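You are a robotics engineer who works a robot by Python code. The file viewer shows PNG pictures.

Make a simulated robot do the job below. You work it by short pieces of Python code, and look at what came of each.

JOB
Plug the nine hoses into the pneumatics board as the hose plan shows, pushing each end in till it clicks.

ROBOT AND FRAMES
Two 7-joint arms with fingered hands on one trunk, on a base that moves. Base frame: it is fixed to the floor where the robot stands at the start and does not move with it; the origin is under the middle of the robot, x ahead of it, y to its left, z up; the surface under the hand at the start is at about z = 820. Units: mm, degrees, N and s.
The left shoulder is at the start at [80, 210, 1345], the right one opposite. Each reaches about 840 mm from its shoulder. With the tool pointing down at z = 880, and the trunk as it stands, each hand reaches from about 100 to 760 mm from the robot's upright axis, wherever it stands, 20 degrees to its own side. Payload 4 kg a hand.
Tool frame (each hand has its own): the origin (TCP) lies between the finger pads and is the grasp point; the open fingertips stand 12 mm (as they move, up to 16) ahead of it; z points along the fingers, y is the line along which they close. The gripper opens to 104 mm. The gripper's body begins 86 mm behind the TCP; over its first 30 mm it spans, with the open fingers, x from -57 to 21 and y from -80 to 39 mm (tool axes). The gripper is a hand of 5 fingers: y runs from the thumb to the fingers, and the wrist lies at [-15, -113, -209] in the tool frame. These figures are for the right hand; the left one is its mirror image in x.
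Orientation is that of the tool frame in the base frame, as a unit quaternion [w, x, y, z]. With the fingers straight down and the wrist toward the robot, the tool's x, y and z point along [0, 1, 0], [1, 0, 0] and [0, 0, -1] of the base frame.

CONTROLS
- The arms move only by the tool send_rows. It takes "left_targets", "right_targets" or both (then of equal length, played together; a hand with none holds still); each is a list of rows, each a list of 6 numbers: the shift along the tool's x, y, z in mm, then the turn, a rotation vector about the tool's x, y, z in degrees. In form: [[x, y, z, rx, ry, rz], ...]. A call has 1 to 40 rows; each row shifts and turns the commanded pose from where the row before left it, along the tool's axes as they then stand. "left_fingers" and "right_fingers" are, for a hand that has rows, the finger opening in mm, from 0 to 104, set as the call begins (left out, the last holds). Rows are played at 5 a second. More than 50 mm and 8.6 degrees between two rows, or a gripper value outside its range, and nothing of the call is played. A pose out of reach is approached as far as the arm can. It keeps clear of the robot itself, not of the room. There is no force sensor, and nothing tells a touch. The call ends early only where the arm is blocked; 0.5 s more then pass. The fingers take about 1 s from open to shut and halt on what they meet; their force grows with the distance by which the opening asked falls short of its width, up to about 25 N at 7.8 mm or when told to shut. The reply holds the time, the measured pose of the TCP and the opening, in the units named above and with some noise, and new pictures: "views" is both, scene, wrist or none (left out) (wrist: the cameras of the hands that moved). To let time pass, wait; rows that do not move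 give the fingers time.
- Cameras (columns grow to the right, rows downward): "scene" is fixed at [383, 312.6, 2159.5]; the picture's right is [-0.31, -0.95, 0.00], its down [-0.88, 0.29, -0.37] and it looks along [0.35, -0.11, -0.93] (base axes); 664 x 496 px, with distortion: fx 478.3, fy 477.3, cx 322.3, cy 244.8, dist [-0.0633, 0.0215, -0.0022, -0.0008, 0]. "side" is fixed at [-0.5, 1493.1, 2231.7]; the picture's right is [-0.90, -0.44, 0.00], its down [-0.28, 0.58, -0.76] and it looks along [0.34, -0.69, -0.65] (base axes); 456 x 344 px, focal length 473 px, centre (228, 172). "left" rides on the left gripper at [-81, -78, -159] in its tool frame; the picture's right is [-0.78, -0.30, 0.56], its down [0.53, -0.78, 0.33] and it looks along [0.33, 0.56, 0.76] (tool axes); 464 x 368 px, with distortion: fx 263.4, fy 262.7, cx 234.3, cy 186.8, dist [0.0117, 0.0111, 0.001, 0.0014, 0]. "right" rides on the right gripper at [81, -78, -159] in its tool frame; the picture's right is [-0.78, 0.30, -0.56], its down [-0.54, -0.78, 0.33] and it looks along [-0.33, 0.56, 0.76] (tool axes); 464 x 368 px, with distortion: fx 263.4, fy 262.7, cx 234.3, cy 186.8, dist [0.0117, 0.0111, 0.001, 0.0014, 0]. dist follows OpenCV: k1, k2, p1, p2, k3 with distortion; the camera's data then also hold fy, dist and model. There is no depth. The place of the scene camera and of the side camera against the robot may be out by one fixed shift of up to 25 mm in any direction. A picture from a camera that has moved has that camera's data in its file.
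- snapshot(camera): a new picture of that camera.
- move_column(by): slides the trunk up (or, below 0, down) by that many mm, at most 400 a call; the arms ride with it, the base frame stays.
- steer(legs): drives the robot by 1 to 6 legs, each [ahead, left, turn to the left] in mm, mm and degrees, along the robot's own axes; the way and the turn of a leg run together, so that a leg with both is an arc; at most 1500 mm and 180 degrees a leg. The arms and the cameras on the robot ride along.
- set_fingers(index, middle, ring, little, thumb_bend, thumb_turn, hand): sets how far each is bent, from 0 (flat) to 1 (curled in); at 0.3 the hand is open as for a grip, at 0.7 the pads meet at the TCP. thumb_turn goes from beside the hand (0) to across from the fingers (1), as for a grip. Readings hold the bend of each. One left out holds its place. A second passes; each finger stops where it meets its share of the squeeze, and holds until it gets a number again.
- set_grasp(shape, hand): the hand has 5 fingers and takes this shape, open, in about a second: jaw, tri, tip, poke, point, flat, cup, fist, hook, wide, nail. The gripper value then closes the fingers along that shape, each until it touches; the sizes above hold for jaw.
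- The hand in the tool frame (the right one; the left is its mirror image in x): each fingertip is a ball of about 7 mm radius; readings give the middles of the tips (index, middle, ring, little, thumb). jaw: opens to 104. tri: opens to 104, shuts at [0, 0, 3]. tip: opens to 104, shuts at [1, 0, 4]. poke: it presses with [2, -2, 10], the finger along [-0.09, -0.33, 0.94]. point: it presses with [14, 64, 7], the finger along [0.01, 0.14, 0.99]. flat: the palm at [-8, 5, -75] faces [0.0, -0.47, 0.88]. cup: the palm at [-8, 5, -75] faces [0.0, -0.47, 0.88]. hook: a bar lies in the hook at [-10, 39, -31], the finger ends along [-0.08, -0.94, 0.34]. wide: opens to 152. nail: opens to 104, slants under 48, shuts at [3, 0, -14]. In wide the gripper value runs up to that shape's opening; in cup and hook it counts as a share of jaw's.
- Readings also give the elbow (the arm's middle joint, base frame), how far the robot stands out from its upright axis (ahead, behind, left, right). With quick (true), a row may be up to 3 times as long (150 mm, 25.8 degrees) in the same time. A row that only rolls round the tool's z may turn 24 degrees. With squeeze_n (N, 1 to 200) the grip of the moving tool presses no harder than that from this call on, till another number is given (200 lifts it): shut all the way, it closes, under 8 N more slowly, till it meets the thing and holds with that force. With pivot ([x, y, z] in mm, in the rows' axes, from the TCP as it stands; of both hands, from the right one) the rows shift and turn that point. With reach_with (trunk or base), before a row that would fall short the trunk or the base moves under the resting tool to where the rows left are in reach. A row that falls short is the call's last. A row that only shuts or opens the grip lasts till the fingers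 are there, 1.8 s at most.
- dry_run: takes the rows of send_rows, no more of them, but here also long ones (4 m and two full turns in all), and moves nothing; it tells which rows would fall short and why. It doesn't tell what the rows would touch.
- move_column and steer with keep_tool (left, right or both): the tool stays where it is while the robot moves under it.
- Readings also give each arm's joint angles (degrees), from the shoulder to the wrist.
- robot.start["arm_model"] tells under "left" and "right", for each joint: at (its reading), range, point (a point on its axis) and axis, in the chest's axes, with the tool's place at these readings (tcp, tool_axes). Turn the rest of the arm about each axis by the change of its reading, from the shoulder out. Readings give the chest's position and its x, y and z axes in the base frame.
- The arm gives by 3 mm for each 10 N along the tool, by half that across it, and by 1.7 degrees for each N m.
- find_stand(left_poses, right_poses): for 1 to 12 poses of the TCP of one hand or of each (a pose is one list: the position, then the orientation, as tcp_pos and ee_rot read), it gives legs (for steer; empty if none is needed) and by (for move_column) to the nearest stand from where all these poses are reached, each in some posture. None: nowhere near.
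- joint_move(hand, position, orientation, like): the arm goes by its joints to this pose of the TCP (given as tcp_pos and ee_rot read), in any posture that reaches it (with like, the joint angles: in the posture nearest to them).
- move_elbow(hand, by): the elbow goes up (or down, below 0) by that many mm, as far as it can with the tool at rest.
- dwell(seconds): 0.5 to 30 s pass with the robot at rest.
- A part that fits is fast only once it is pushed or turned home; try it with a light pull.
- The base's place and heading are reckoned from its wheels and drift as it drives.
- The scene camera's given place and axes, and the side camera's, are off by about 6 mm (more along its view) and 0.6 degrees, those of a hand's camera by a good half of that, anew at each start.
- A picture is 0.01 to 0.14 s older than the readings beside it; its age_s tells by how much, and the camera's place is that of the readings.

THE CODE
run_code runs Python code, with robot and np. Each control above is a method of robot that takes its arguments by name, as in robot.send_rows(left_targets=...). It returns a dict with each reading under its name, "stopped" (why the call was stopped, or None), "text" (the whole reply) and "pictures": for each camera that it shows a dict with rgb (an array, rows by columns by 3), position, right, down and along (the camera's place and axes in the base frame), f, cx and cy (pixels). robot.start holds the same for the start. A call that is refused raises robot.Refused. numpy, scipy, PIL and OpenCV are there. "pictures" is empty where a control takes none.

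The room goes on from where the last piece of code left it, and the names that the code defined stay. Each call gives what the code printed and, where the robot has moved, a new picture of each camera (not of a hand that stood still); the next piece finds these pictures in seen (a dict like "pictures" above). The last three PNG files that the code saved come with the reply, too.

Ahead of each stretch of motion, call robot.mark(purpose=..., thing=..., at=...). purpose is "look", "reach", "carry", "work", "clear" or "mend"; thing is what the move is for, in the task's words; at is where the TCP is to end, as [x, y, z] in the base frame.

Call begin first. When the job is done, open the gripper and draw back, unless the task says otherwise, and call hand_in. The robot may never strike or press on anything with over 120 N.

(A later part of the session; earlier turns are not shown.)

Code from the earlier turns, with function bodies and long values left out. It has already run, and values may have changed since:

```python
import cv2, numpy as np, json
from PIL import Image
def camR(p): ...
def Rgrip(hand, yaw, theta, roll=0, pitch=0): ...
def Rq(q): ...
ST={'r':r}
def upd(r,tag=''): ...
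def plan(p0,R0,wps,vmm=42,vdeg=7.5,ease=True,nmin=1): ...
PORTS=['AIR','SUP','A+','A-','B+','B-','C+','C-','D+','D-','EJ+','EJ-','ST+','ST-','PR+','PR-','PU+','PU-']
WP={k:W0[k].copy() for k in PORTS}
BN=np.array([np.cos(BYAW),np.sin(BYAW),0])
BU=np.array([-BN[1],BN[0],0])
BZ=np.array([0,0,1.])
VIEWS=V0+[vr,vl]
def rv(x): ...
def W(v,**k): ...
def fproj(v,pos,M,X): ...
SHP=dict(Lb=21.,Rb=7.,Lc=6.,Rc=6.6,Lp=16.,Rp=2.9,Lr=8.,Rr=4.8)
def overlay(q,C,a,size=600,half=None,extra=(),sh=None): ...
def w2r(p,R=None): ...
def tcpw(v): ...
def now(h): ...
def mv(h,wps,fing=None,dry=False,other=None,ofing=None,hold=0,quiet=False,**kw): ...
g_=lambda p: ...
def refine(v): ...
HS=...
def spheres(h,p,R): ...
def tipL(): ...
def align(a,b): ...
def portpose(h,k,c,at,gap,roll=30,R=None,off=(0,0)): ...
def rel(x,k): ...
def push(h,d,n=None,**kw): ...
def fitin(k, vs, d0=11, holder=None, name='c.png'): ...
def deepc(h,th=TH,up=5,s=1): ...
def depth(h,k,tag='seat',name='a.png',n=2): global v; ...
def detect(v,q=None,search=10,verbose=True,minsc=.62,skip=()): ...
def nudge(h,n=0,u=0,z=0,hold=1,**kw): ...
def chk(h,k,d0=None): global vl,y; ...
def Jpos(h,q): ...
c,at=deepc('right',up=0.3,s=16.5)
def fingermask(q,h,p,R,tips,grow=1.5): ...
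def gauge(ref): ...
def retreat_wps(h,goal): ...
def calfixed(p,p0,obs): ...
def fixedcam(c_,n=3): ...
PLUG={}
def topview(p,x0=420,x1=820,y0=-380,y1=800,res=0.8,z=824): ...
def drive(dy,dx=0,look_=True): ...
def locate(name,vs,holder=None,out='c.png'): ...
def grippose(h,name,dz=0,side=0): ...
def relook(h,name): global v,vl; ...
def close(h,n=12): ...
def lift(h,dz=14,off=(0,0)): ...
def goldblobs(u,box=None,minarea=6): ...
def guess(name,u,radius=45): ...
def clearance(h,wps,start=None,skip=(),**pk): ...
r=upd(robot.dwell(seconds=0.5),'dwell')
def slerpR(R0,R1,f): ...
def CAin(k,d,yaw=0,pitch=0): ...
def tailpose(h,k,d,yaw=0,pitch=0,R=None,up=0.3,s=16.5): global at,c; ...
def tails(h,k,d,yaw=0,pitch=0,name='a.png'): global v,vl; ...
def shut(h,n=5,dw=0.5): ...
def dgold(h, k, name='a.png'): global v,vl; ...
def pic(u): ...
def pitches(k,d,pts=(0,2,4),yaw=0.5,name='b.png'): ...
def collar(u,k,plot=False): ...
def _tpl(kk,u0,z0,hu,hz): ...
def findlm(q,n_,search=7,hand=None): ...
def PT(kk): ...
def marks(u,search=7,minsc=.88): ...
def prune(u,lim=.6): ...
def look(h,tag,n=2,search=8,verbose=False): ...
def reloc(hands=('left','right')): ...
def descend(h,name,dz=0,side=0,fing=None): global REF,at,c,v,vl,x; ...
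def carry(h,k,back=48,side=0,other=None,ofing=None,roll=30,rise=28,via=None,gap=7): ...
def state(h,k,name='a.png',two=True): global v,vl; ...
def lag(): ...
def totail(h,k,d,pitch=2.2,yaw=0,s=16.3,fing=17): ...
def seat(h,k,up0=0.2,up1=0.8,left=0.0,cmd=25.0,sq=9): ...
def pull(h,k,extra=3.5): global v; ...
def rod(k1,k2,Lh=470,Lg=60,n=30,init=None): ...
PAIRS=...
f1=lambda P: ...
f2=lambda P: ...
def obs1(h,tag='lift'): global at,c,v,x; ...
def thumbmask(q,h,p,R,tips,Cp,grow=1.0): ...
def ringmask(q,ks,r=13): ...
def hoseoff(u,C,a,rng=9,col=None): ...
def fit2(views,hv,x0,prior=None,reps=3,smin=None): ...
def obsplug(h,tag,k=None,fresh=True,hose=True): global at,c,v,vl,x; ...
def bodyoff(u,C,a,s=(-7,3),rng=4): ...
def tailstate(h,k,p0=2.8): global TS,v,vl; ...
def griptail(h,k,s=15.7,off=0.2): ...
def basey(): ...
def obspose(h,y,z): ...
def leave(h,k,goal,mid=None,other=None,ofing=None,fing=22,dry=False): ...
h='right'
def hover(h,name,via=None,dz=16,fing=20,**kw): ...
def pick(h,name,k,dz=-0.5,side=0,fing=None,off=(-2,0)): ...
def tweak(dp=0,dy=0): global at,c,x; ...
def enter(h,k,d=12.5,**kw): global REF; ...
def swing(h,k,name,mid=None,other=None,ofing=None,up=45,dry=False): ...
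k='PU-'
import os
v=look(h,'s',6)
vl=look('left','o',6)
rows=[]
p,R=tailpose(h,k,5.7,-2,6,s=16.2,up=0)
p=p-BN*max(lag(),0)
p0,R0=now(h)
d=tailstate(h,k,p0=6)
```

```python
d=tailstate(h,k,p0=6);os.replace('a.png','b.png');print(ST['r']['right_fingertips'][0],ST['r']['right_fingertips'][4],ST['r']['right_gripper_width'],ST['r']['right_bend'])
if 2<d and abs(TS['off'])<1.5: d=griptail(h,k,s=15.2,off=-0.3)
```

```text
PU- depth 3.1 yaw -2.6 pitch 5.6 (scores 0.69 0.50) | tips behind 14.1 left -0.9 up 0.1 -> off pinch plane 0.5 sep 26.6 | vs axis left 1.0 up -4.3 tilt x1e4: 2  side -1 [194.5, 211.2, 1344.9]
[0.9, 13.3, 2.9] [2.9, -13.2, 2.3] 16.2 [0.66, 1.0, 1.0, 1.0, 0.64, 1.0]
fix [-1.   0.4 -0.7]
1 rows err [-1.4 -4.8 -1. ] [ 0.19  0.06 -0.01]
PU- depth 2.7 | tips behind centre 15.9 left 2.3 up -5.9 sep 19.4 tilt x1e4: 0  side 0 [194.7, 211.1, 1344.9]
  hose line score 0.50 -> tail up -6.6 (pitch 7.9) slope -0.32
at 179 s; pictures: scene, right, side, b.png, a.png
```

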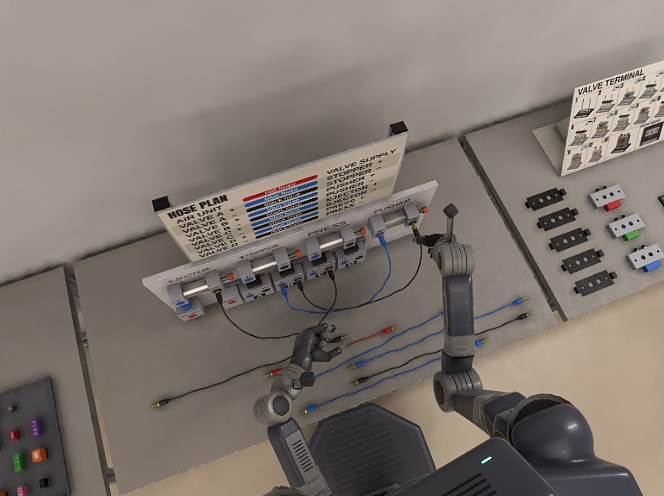

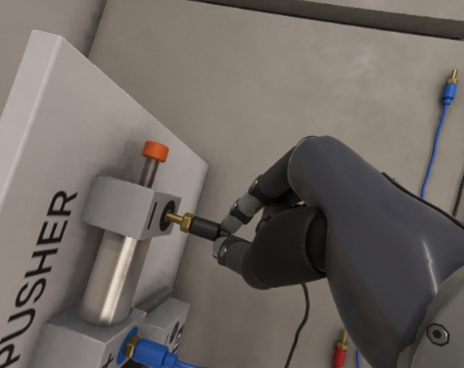

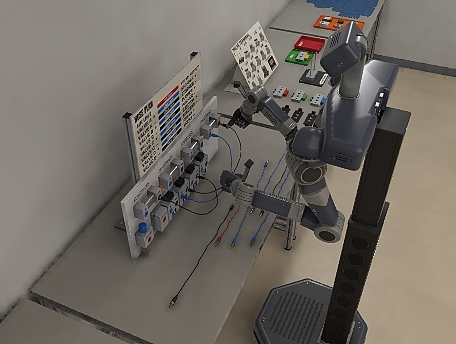

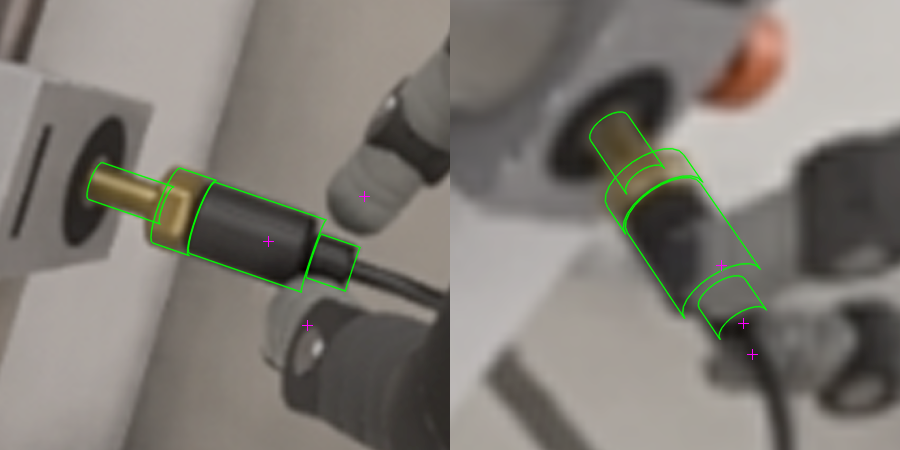

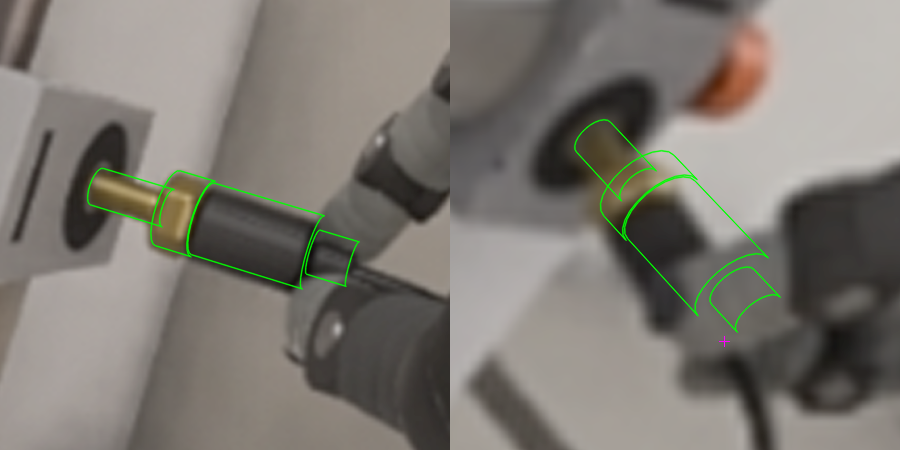

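```python
p0,R0=now(h);robot.mark(purpose='work',thing='push hose end home in PU-',at=[float(t) for t in w2r(WP[k]-BN*36)])
mv(h,[(p0+BN*1.5+BU*-1.5+BZ*4.2,R0),(p0+BN*3.2+BU*-1.9+BZ*5.9,R0),(p0+BN*8+BU*-1.9+BZ*6.1,R0)],vmm=3,ease=False,quiet=True);d=state(h,k)
```

```text
4 rows err [-1.3 -4.7 -1.2] [ 0.41 -0.18 -0.12]
PU- depth 8.8 | tips behind centre 15.1 left 0.4 up -2.8 sep 18.6 tilt x1e4: 7  side 1 [194.3, 210.8, 1345.2]
  hose line score 0.43 -> tail up -0.1 (pitch 0.1) slope -0.16
at 180 s; pictures: scene, right, side, a.png
```

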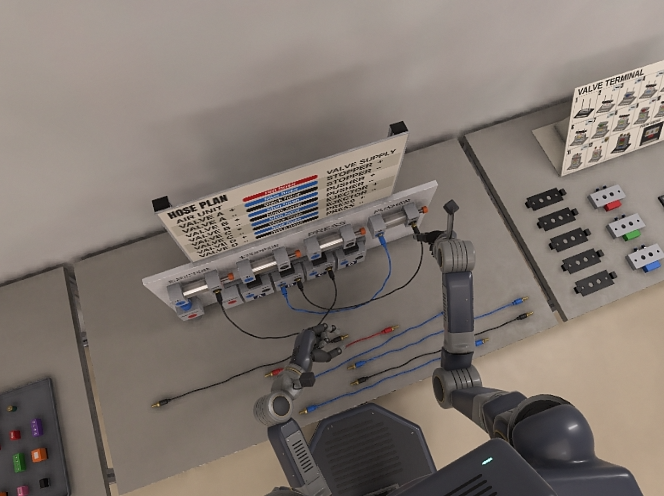

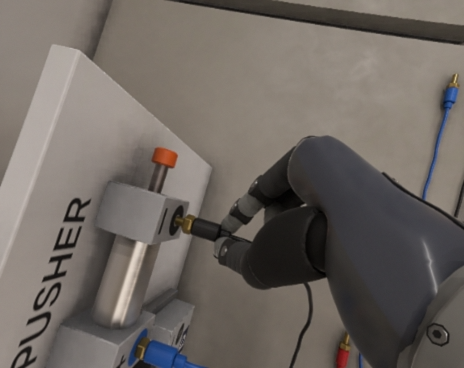

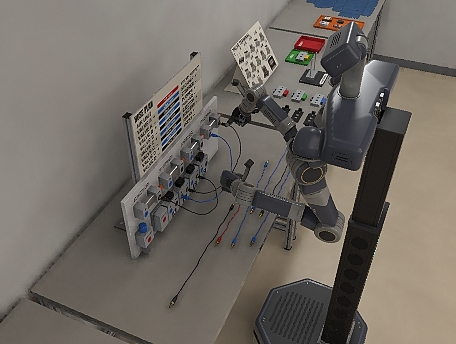

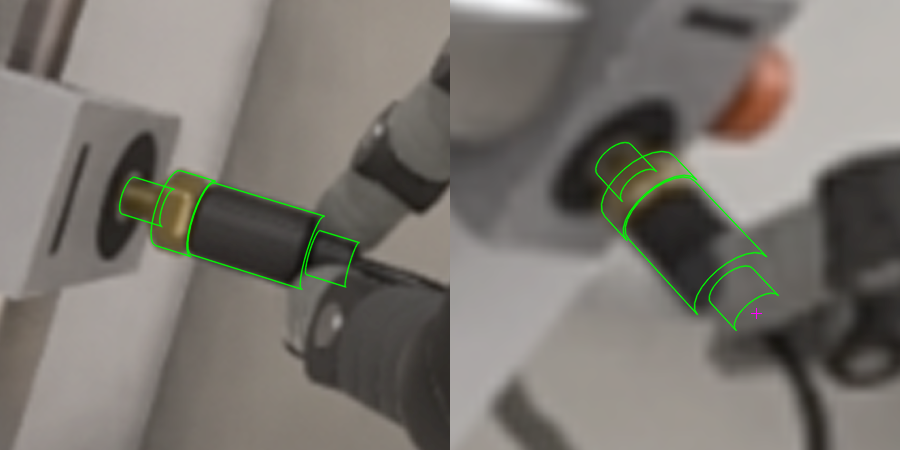

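```python
def seat(h,k,dz=0,du=0,up1=0.7,cmd=25.0,sq=9):
    pw,Rw=tcpw(v);m=pw+Rw@(v['tips'][0]+v['tips'][4])/2;e=m-WP[k];p0,R0=now(h)
    dcmd=e@BN+tipL()+14+max(lag(),0);n=cmd-dcmd;l=BU*du+BZ*dz;print('push',round(n,1),'lateral',np.round(l,1))
    mv(h,[(p0+l+BN*min(2.5,n*.2),R0),(p0+l+BN*n+BZ*up1,R0)],vmm=3.6,ease=False,hold=1,squeeze_n=sq,quiet=True);return state(h,k)
d=seat(h,k,dz=0.4,du=0.2)
if d>14.4: os.replace('a.png','b.png');pull(h,k,3)
```

```text
push 14.8 lateral [-0.   0.2  0.4]
5 rows err [-6.2 -5.9  2. ] [ 0.17  0.38 -0.82]
FEW LANDMARKS right ['mPU-']
PU- depth 15.3 | tips behind centre 15.0 left -1.5 up 1.2 sep 17.6 tilt x1e4: 31  side 1 [191.0, 209.7, 1345.5]
  hose line score 0.43 -> tail up 0.9 (pitch -1.5) slope -0.08
3 rows err [12.3 -1.7 -1.1] [ 0.06 -0.87  0.22]
after pull PU- 15.2 2 tilt x1e4: -7  side 0 [197.1, 211.3, 1345.1]
at 183 s; pictures: scene, right, side, b.png, a.png
```

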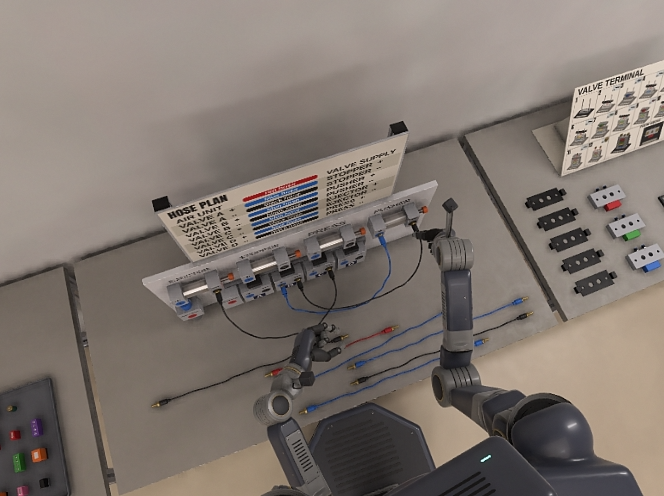

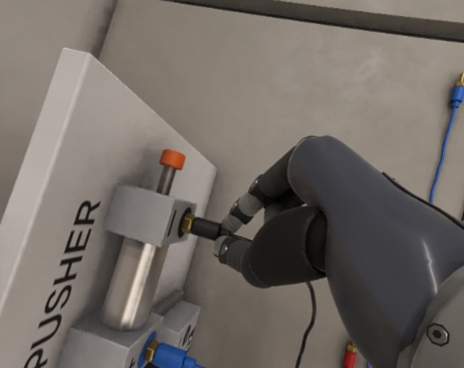

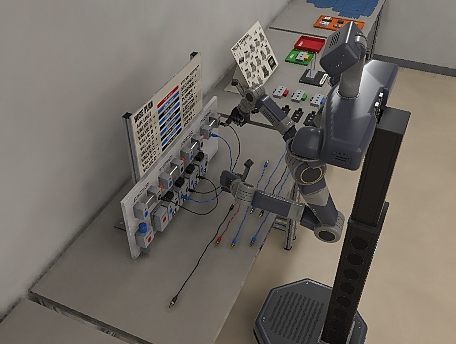

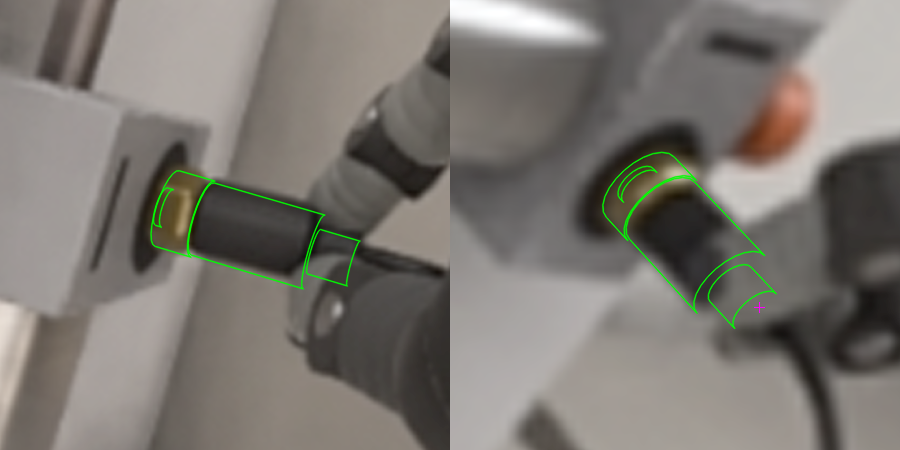

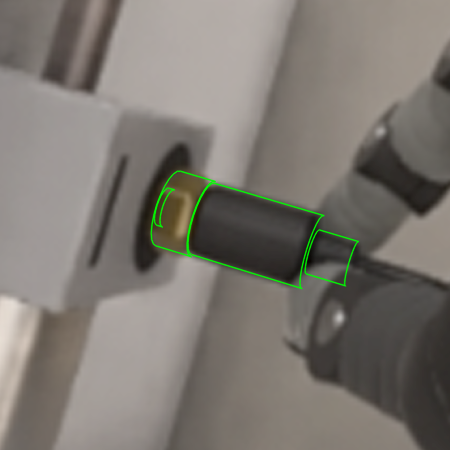

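```python
ps=fixedcam('scene');pd=fixedcam('side');vl=look('left','o',4)
def drawrods(q,Ps,s,box=None):
    im=cv2.resize(g_(q)['rgb'],None,fx=s,fy=s,interpolation=cv2.INTER_CUBIC);q=dict(q,dist=q.get('dist',np.zeros(5)),fy=q.get('fy',q['f']))
    for P,col in Ps:
        for u_ in fproj(q,q['position'],camR(q),P): cv2.circle(im,tuple(int(t) for t in np.round((u_+.5)*s-.5)),2,col,-1)
    return im if box is None else im[int(box[1]*s):int(box[3]*s),int(box[0]*s):int(box[2]*s)]
Ps=[(rod(*pr,Lg=Lg,Lh=Lh),col) for pr in(PAIRS[0],PAIRS[1],PAIRS[3]) for Lg,Lh,col in((70,470,(0,255,0)),(110,470,(255,0,255)))]
Image.fromarray(drawrods(ps,Ps,5,(200,215,440,350))).save('a.png');Image.fromarray(drawrods(W(vl),Ps,2)).save('b.png')
```

```text
at 183 s; pictures: a.png, b.png
```

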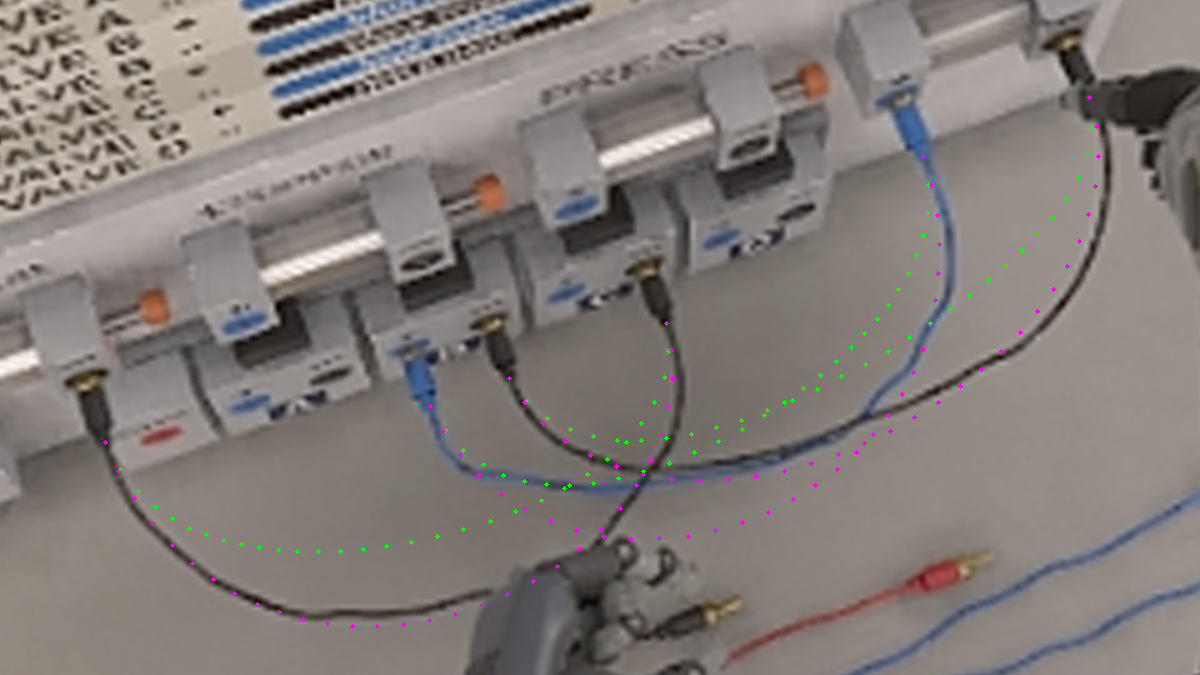

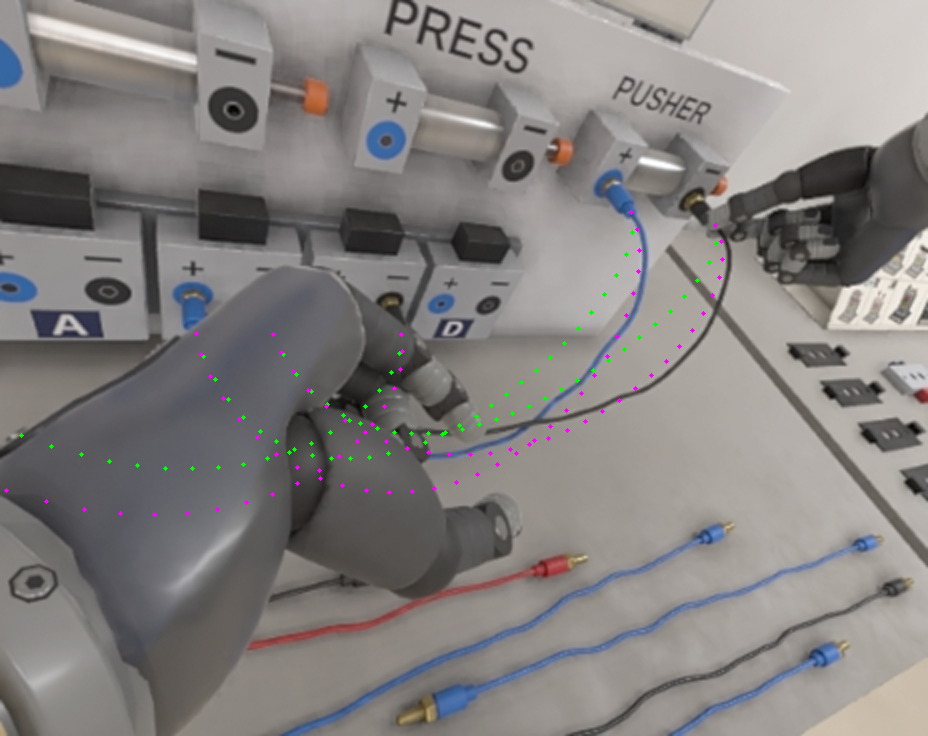

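```python
RODS={pr:rod(*pr,Lh=300 if pr[0]=='AIR' else 470,Lg=112) for pr in PAIRS}
def dense(P,n=4): t=np.linspace(0,len(P)-1,n*len(P));return np.c_[[np.interp(t,np.arange(len(P)),P[:,i]) for i in range(3)]].T
def hoseclear(hh,p,R,prs):
    X,rad=spheres(hh,p,R);out=[]
    for pr in prs:
        D=np.linalg.norm(X[:,None]-dense(RODS[pr])[None],axis=2)-rad[:,None]-2;out.append((round(float(D.min())),pr[0],int(D.min(1).argmin())))
    return sorted(out)[:3]
print(np.round(HS))
for kk in ['A-','A+','SUP','AIR','C+','D+','D-']:
    for hh in('left','right'):
        c_,a_=deepc(hh,up=-2,s=0);res=[]
        for gap in(25,7,-10): res.append(hoseclear(hh,*portpose(hh,kk,c_,a_,gap),[PAIRS[0],PAIRS[1],PAIRS[3]])[0])
        print(kk,hh,res)
for pr in(PAIRS[0],PAIRS[1],PAIRS[3],PAIRS[2]):
    P=RODS[pr];print(pr,[(kk,np.round(P[np.abs(P[3:-3,1]-WP[kk][1]).argmin()+3][[0,2]]).tolist()) for kk in PORTS[:10] if P[:,1].min()+5<WP[kk][1]<P[:,1].max()-5])
im=np.full((800,1400,3),255,np.uint8)
for kk in PORTS:
    for f in(f1,f2): u_=tuple(int(t) for t in f(WP[kk][None])[0]);cv2.circle(im,u_,9,(0,0,0),1)
    cv2.putText(im,kk,tuple(int(t) for t in f1(WP[kk][None])[0]+[-14,-14]),0,.5,(0,0,0),1)
for pr,P in RODS.items():
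    for f in(f1,f2): cv2.polylines(im,[f(P)],False,(0,0,255) if '+' in pr[0] else (0,0,0) if '-' in pr[0] else (255,0,0),2)
for z in(820,860,900,940,980,1020): cv2.putText(im,str(z),(2,int((1080-z)*1.4)),0,.45,(0,0,0),1)
for x_ in(800,760,720,680,640,600,560): cv2.putText(im,str(x_),(2,int(400+(820-x_)*1.4)),0,.45,(0,0,0),1)
Image.fromarray(im).save('b.png')
```

```text
[[   1.   11.    4.    7.]
 [   2.   13.  -16.    9.]
 [   4.   22.  -40.   10.]
 [   8.   28.  -80.   14.]
 [   1.  -14.    3.    8.]
 [   1.  -16.  -20.   11.]
 [   2.  -25.  -55.   15.]
 [   0.  -10. -100.   24.]
 [ -35.  -10. -100.   24.]
 [ -35.   20.  -80.   20.]
 [ -10.   25.  -28.    9.]
 [ -27.   25.  -32.    9.]
 [ -43.   20.  -42.    9.]
 [ -27.    2.  -30.    9.]
 [ -43.    0.  -42.    9.]
 [ -15.  -70. -150.   45.]
 [ -15. -113. -209.   55.]
 [  84.  -84. -168.   28.]]
A- left [(-14, 'C-', 9), (-5, 'C-', 9), (10, 'C-', 9)]
A- right [(18, 'B+', 10), (11, 'B+', 10), (5, 'B+', 10)]
A+ left [(-15, 'C-', 7), (-18, 'C-', 7), (-19, 'C-', 8)]
A+ right [(7, 'C-', 14), (18, 'C-', 8), (22, 'C-', 8)]
SUP left [(14, 'C-', 6), (15, 'C-', 7), (5, 'C-', 15)]
SUP right [(-17, 'C-', 9), (-15, 'C-', 8), (-20, 'C-', 8)]
AIR left [(89, 'C-', 15), (80, 'C-', 15), (72, 'C-', 15)]
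AIR right [(50, 'C-', 3), (53, 'C-', 3), (51, 'C-', 7)]
C+ left [(6, 'B-', 10), (-1, 'B-', 11), (-3, 'B-', 11)]
C+ right [(6, 'C-', 10), (0, 'C-', 11), (-1, 'C-', 11)]
D+ left [(16, 'B-', 12), (11, 'C-', 10), (6, 'C-', 10)]
D+ right [(-19, 'B+', 9), (-6, 'B+', 9), (10, 'B+', 9)]
D- left [(10, 'B+', 14), (12, 'B+', 8), (15, 'B+', 8)]
D- right [(-12, 'B+', 7), (-18, 'B+', 7), (-19, 'B+', 8)]
('B+', 'PU+') [('B-', [689.0, 880.0]), ('C+', [667.0, 870.0]), ('C-', [657.0, 871.0]), ('D+', [658.0, 894.0]), ('D-', [674.0, 936.0])]
('B-', 'PU-') [('C+', [705.0, 891.0]), ('C-', [680.0, 883.0]), ('D+', [673.0, 886.0]), ('D-', [673.0, 901.0])]
('C-', 'EJ-') [('SUP', [707.0, 1007.0]), ('A+', [665.0, 938.0]), ('A-', [655.0, 899.0]), ('B+', [655.0, 881.0]), ('B-', [665.0, 874.0]), ('C+', [693.0, 883.0])]
('C+', 'EJ+') [('SUP', [672.0, 938.0]), ('A+', [668.0, 908.0]), ('A-', [671.0, 894.0]), ('B+', [680.0, 889.0]), ('B-', [697.0, 892.0])]
at 183 s; pictures: b.png
```

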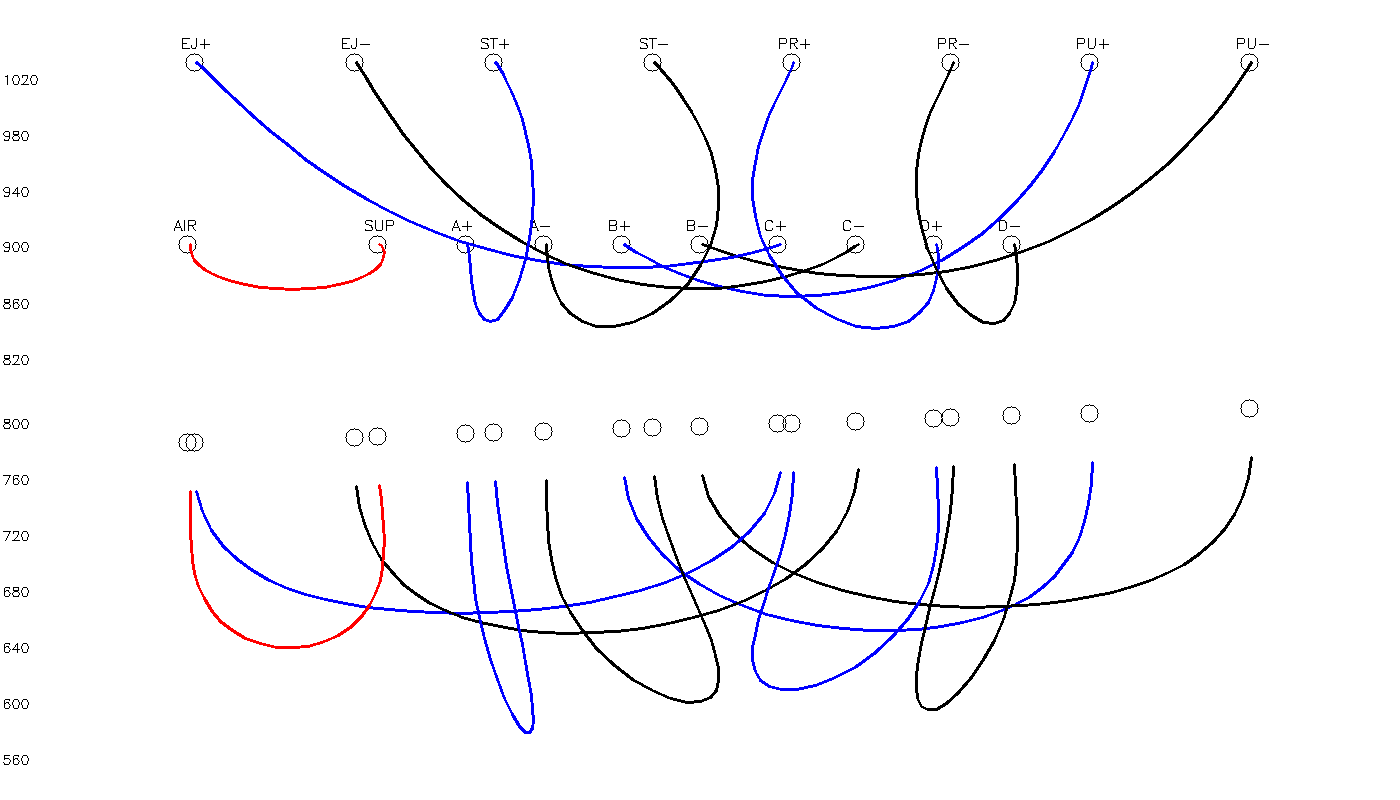

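```python
HUNG=[PAIRS[0],PAIRS[1],PAIRS[3]]
def obspose(h,y,z,x_=575): return (np.array([x_,y,z],float),Rgrip(h,90 if h=='right' else -90,58))
def pathhose(h,wps,start=None):
    p,R=start or now(h);out=[]
    for row in plan(p,R,wps):
        p=p+R@row[:3];R=R@rv(np.array(row[3:]));out.append(hoseclear(h,p,R,HUNG)[0][0])
    print(h,'hose clearance along path',out)
ps=fixedcam('scene');Image.fromarray(topview(ps,420,760,-60,460,0.5)).save('a.png')
vq=[u for u in VIEWS if u['hand']=='right' and u['tag']=='reloc'][-1];PLUG['R4']=np.array([621,211,827,-86.]);locate('R4',[vq],out='b.png')
name='R4';p,R=grippose('left',name,16);lw=[(p+[-12,8,50],R),(p,R)]
pathhose('left',lw);clearance('left',lw)
goal=obspose('right',85,955,565);wps=retreat_wps('right',goal);wps.insert(2,(np.array([625,-25,1070.]),slerpR(wps[1][1],goal[1],.5)));pathhose('right',wps);clearance('right',wps,skip=('PU-',));d_=mv('right',wps,dry=True,other=lw)
```

```text
plug [621.89 213.17 826.99 -88.26   0.  ] sd [0.58 0.24 0.15 1.41 0.2 ] rms 5.9
R4 moved by [ 0.9  2.2 -0.  -2.3]
left hose clearance along path [122, 101, 75, 49, 24, 14, 4]
clear: board (138.9, 6, 3) table 18 other hand 271 plugs (97.3, 'B-', 6, 3)
right hose clearance along path [10, 32, 40, 50, 61, 74, 87, 99, 107, 111, 107, 100, 92, 86, 81]
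clear: board (29.4, 0, 4) table 111 other hand 137 plugs (71.5, 'PU+', 0, 4)
15 rows: every row is in reach
at 183 s; pictures: scene, side, a.png, b.png
```

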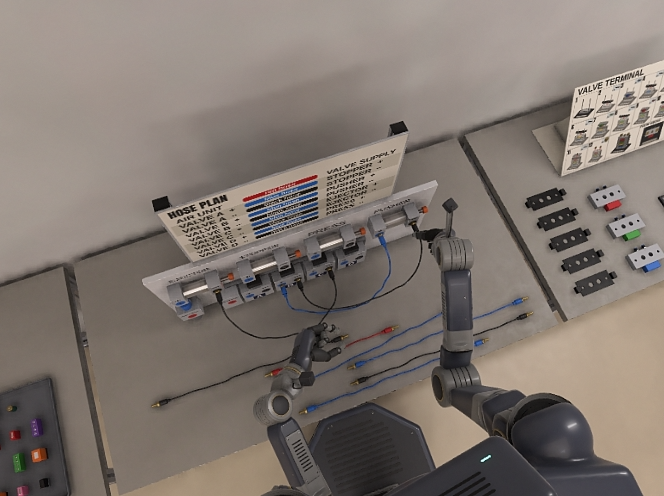

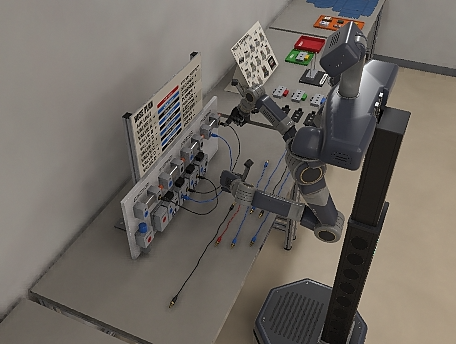

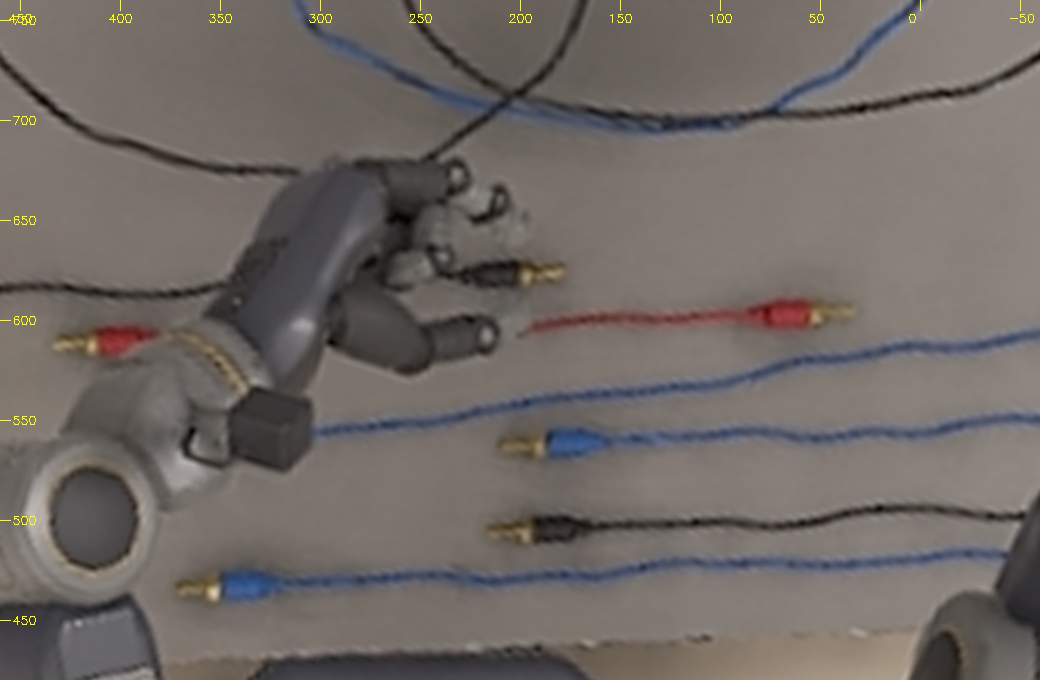

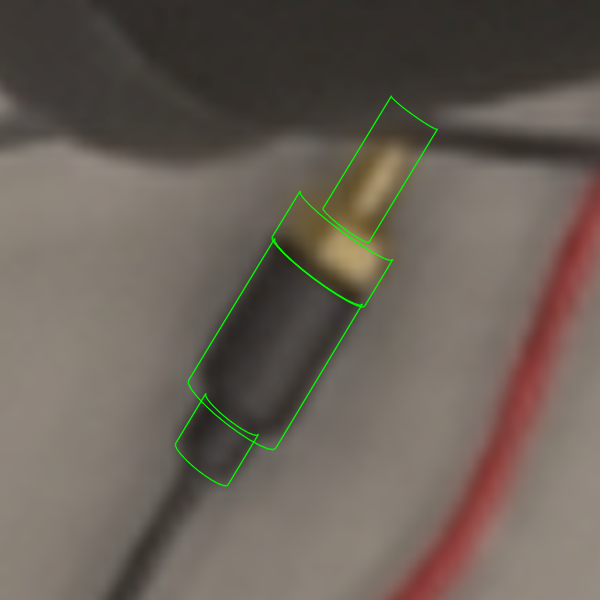

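```python
robot.mark(purpose='reach',thing='right end of the third black hose',at=[float(t) for t in w2r(grippose('left',name)[0])])
mv('right',wps,fing=22,other=lw,ofing=17,squeeze_n=5);h='left';k='A-';COL='black';USE2=True;x=relook(h,name)
```

```text
15 rows err [-2.7 -3.8  2.3] [ 0.31  0.   -0.03]
right t 186.0 pos [554.6  76.5 957.3] w 22.2 tips [1.5, 18.3, 3.9] [0.1, -19.4, 2.5] q [  8. -17.  18. 101.  71. -73. -19.] el [ 163.   23. 1068.]
plug [622.26 212.18 827.17 -88.55   0.15] sd [0.2  0.09 0.13 0.53 0.19] rms 5.5
R4 moved by [ 0.4 -1.   0.2 -0.3]
at 186 s; pictures: scene, right, left, side, c.png
```

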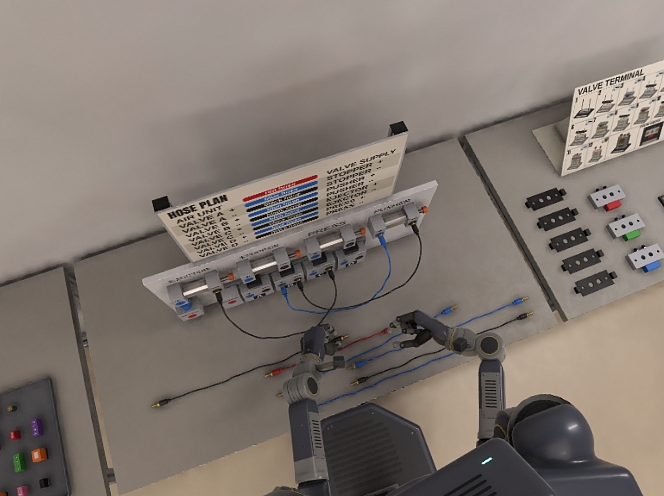

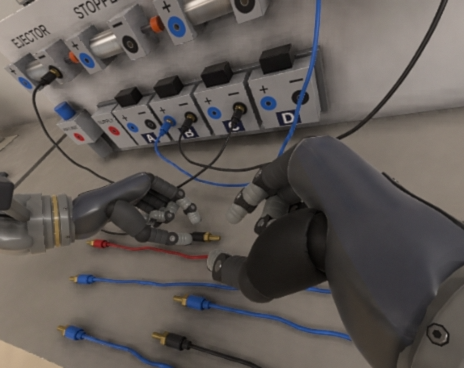

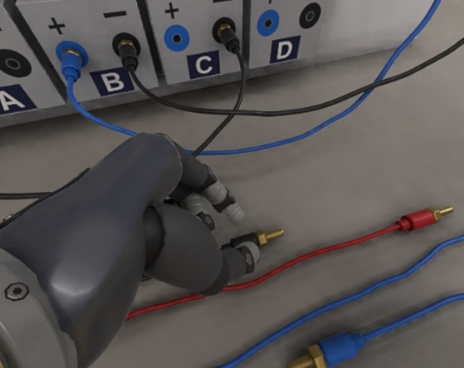

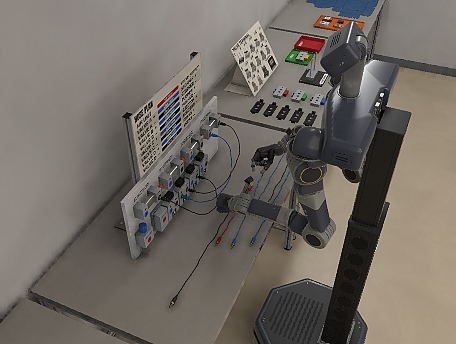

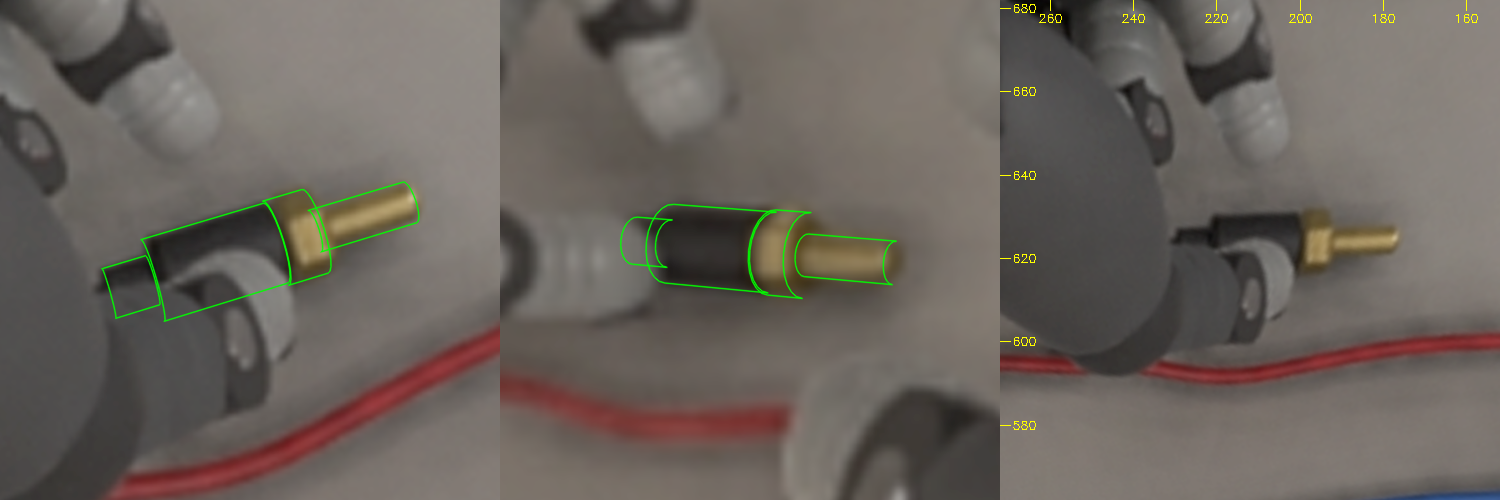

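```python
def over(h,k,zup=40,xr=None,roll=30,via=None,gap=7):
    p,R=portpose(h,k,c,at,gap,roll);p0,R0=now(h);xr=min(p0[0],612) if xr is None else xr
    wps=[(np.r_[min(p0[0]-3,xr+4),p0[1]+(p[1]-p0[1])*.06,p0[2]+30],slerpR(R0,R,.1))]
    wps+=[(np.array(w,float),slerpR(R0,R,f)) for w,f in (via or [((xr,p0[1]+(p[1]-p0[1])*.6,p[2]+zup-8),.55)])]
    wps+=[(p-BN*75+[0,0,zup],slerpR(R0,R,.93)),(p-BN*24+[0,0,zup*.45],R),(p-BN*7+[0,0,1],R),(p,R)]
    pathhose(h,wps);clearance(h,wps);return wps
ok=pick(h,name,k,dz=-0.6,off=(-2,2))
if ok: wps=over(h,k,zup=32);d_=mv(h,wps,dry=True)
```

```text
3 rows err [-0.  -2.9  0.3] [ 0.37 -0.29  0.3 ]
left t 187.1 pos [616.9 206.4 832.1] w 20.3 tips [-0.5, 14.8, 4.2] [-1.6, -15.7, 3.0] q [ 34. -10. -44.  83.  26. -33.   3.] el [ 211.  391. 1051.]
tilt x1e4: 1  side 0 [193.2, 209.3, 1345.7]
tcp [ 0.8 -0.8  0.8] z 832.6
plug [622.28 211.71 827.28 -88.28   0.19] sd [0.2  0.08 0.13 0.5  0.19] rms 5.9
in hand [ 1.1 -1.4  5.7] theta 34.5 yaw -0.2 below tips 2.9 ahead -0.6 side -0.9 sep 30.5
left t 188.5 pos [617.6 206.  832.3] w 11.4 tips [-1.5, 12.6, 4.8] [-1.0, -13.2, 3.4] q [ 34. -11. -44.  83.  26. -33.   3.] el [ 211.  395. 1054.]
[0.66, 0.97, 0.99, 1.0, 0.66, 1.0]
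3 rows err [-0.9  0.7 -2.6] [0.07 0.33 0.24]
left t 189.4 pos [614.7 208.7 843.7] w 10.0 tips [-0.6, 13.6, 4.0] [0.5, -12.4, 3.2] q [ 34. -12. -43.  86.  25. -36.   4.] el [ 203.  389. 1052.]
plug [621.15 213.8  839.24 -92.2   -0.06] sd [0.25 0.11 0.29 0.56 0.37] rms 5.1
in hand [0.8 0.1 5.3] theta 34.7 yaw -4.1 below tips 1.8 ahead 0.3 side -0.5 sep 26.0
left hose clearance along path [11, 20, 27, 34, 42, 48, 50, 51, 49, 44, 35, 26, 19, 9, 4, -5, -2]
clear: board (31.0, 16, 4) table 18 other hand 139 plugs (21.9, 'B+', 16, 4)
17 rows: every row is in reach
at 189 s; pictures: scene, left, side, c.png
```

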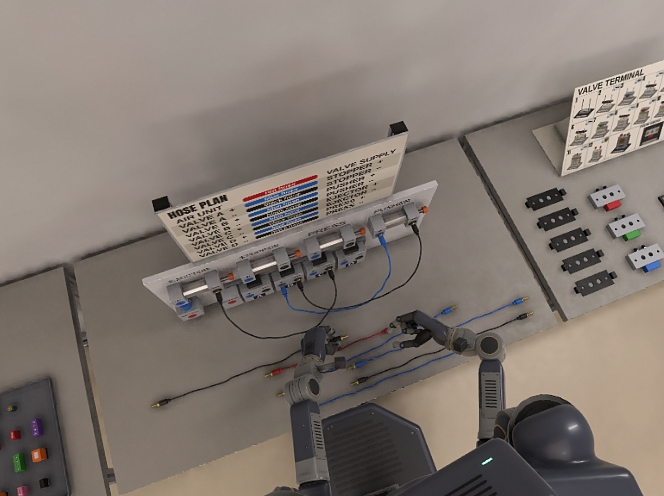

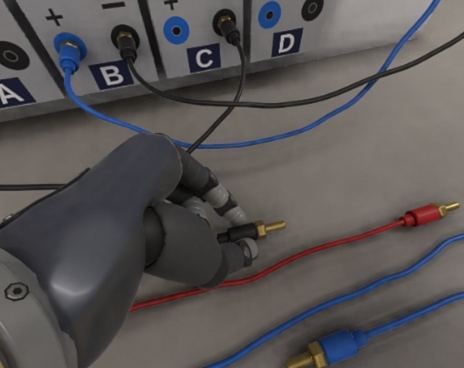

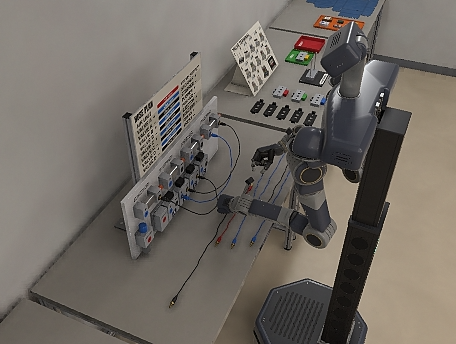

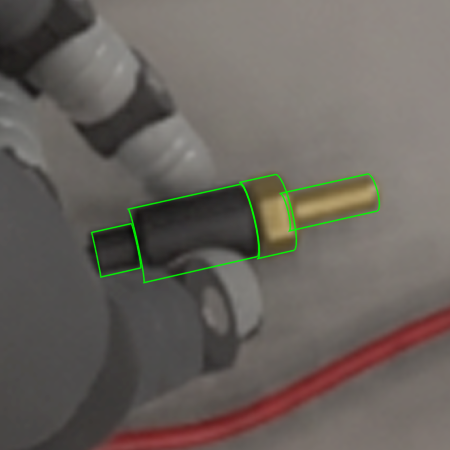

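```python
mv(h,wps,vmm=28,squeeze_n=7);obsplug(h,'pre',k)
```

```text
18 rows err [-0.7 -2.6 -1.5] [ 0.26  0.25 -0.24]
left t 194.8 pos [751.1 350.8 908.8] w 8.7 tips [-0.6, 13.6, 4.0] [-0.6, -12.6, 3.1] q [  5.  19. -26.  80. -13. -80. 137.] el [ 354.  439. 1056.]
body only: yaw 2.3 pitch 5.5 | hose line: score 0.50 offset -2.6 slope -0.06
in hand [1.3 0.4 5.2] theta 31.6 yaw -3.6 below tips 2.4 ahead -0.7 side -0.1 sep 26.2 sd [0.1 0.2 0.3 0.4 0.6]
A- tip: depth -8.1 left 1.4 up 0.7 | yaw 2.0 pitch 2.5
at 195 s; pictures: scene, left, side, c.png
```

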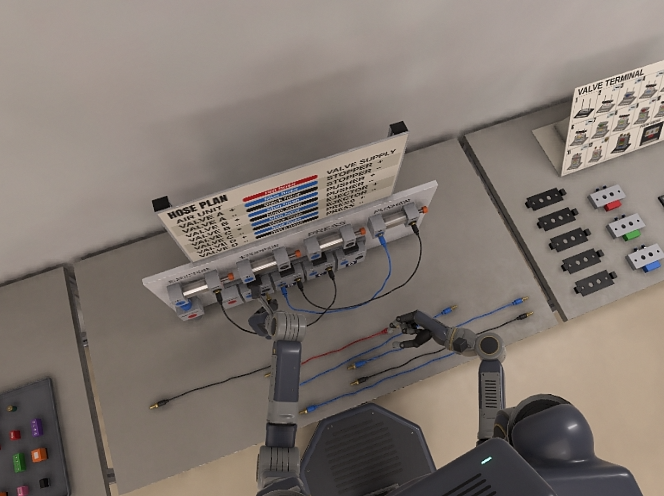

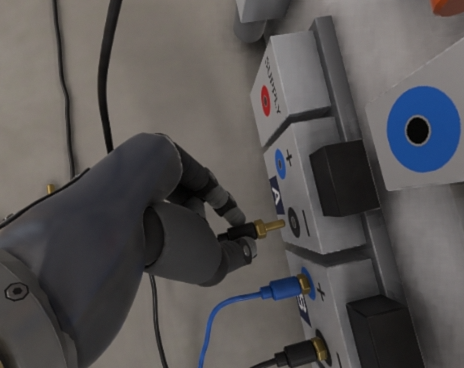

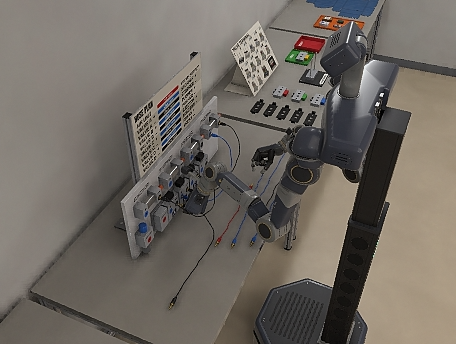

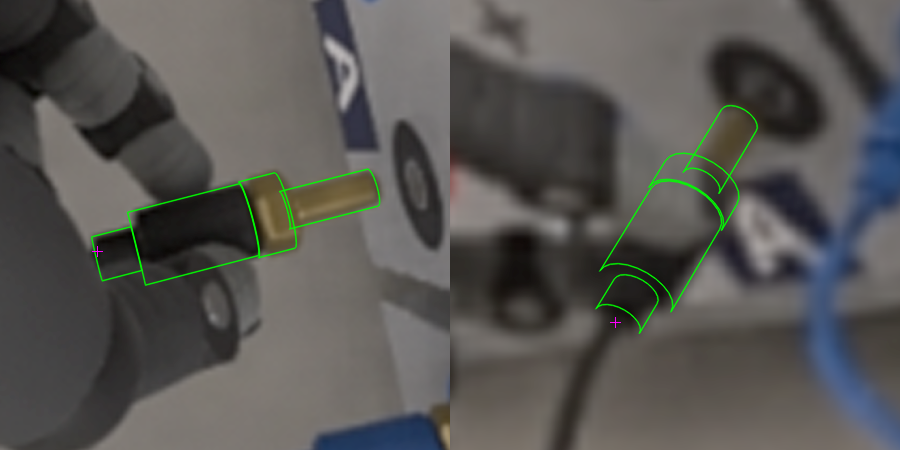

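```python
def midcheck(h,k):
    pw,Rw=tcpw(v);e=pw+Rw@c-WP[k];d=collar(v,k);C,a=CAin(k,d);Tt,ee,b=hoseoff(vl,C,a,6);Ta,ea,ba,sa=bodyoff(v,C,a,s=(6,9))
    print('  plug centre by hand: left %.1f up %.1f | by pictures: body left %.1f (%.2f) tail up %.1f (%.2f)'%(e@BU,e[2],ba[1]*ea@BU,ba[0],b[1]/ee[2],b[0]))
    return e@BU,e[2],b[1]/ee[2]
d=enter(h,k,7.0);mc=midcheck(h,k)
```

```text
5 rows err [-0.1 -3.2 -0.3] [-0.13  0.25 -0.44]
A- depth 5.3 | tips behind centre -1.1 left 1.3 up 1.7 sep 24.2 tilt x1e4: 6  side 0 [194.6, 210.5, 1345.3]
  hose line score 0.48 -> tail up -0.2 (pitch 0.2) slope 0.08
  plug centre by hand: left -0.0 up -0.1 | by pictures: body left -0.1 (0.40) tail up -0.2 (0.48)
at 196 s; pictures: scene, left, side, a.png
```

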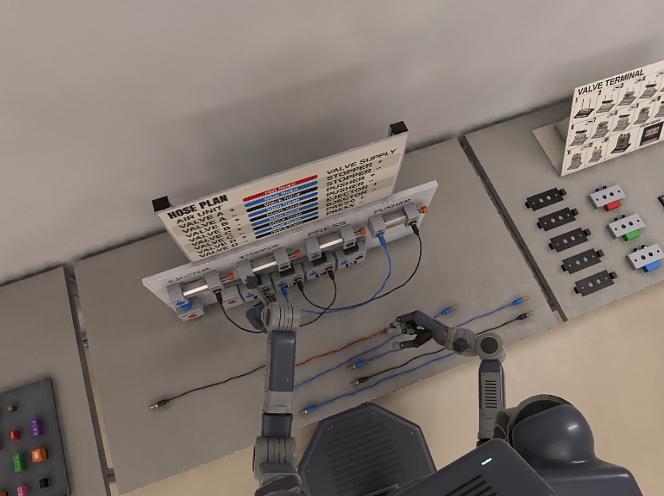

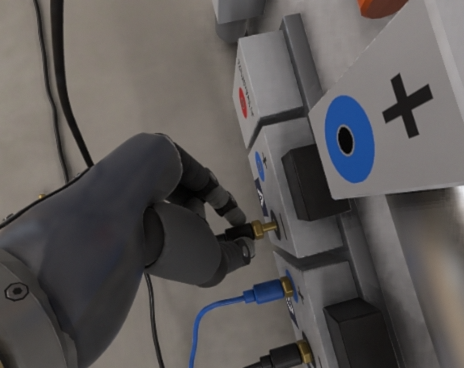

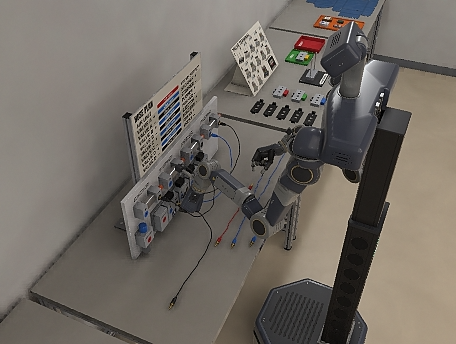

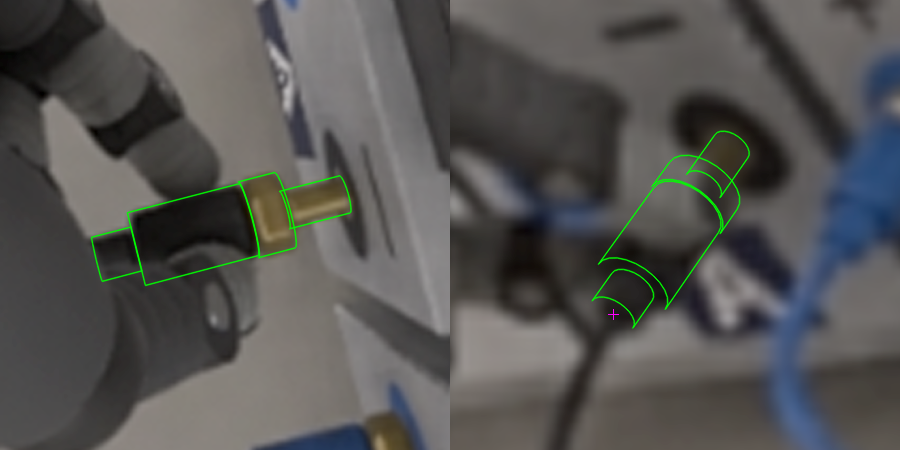

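```python
def deeper(h,k,n=5.3,du=0,dz=0):
    nudge(h,n=n,u=du,z=dz,hold=0,vmm=3,quiet=True);return state(h,k)
reloc();v=look(h,'x');d=deeper(h,k)
if d>8.3: d=totail(h,k,d,pitch=2.0,s=16.0)
```

```text
epoch 5 [6.59 1.66 0.79] was [ 5.83 -0.45  0.81] [8, 17] max res 0.22
2 rows err [-0.2 -0.4  0.7] [-0.06  0.28 -0.28]
A- depth 6.8 | tips behind centre -2.8 left 0.7 up 3.3 sep 20.3 tilt x1e4: 13  side -1 [193.9, 210.9, 1345.4]
  hose line score 0.50 -> tail up -4.0 (pitch 5.2) slope 0.10
at 197 s; pictures: scene, left, side, a.png
```

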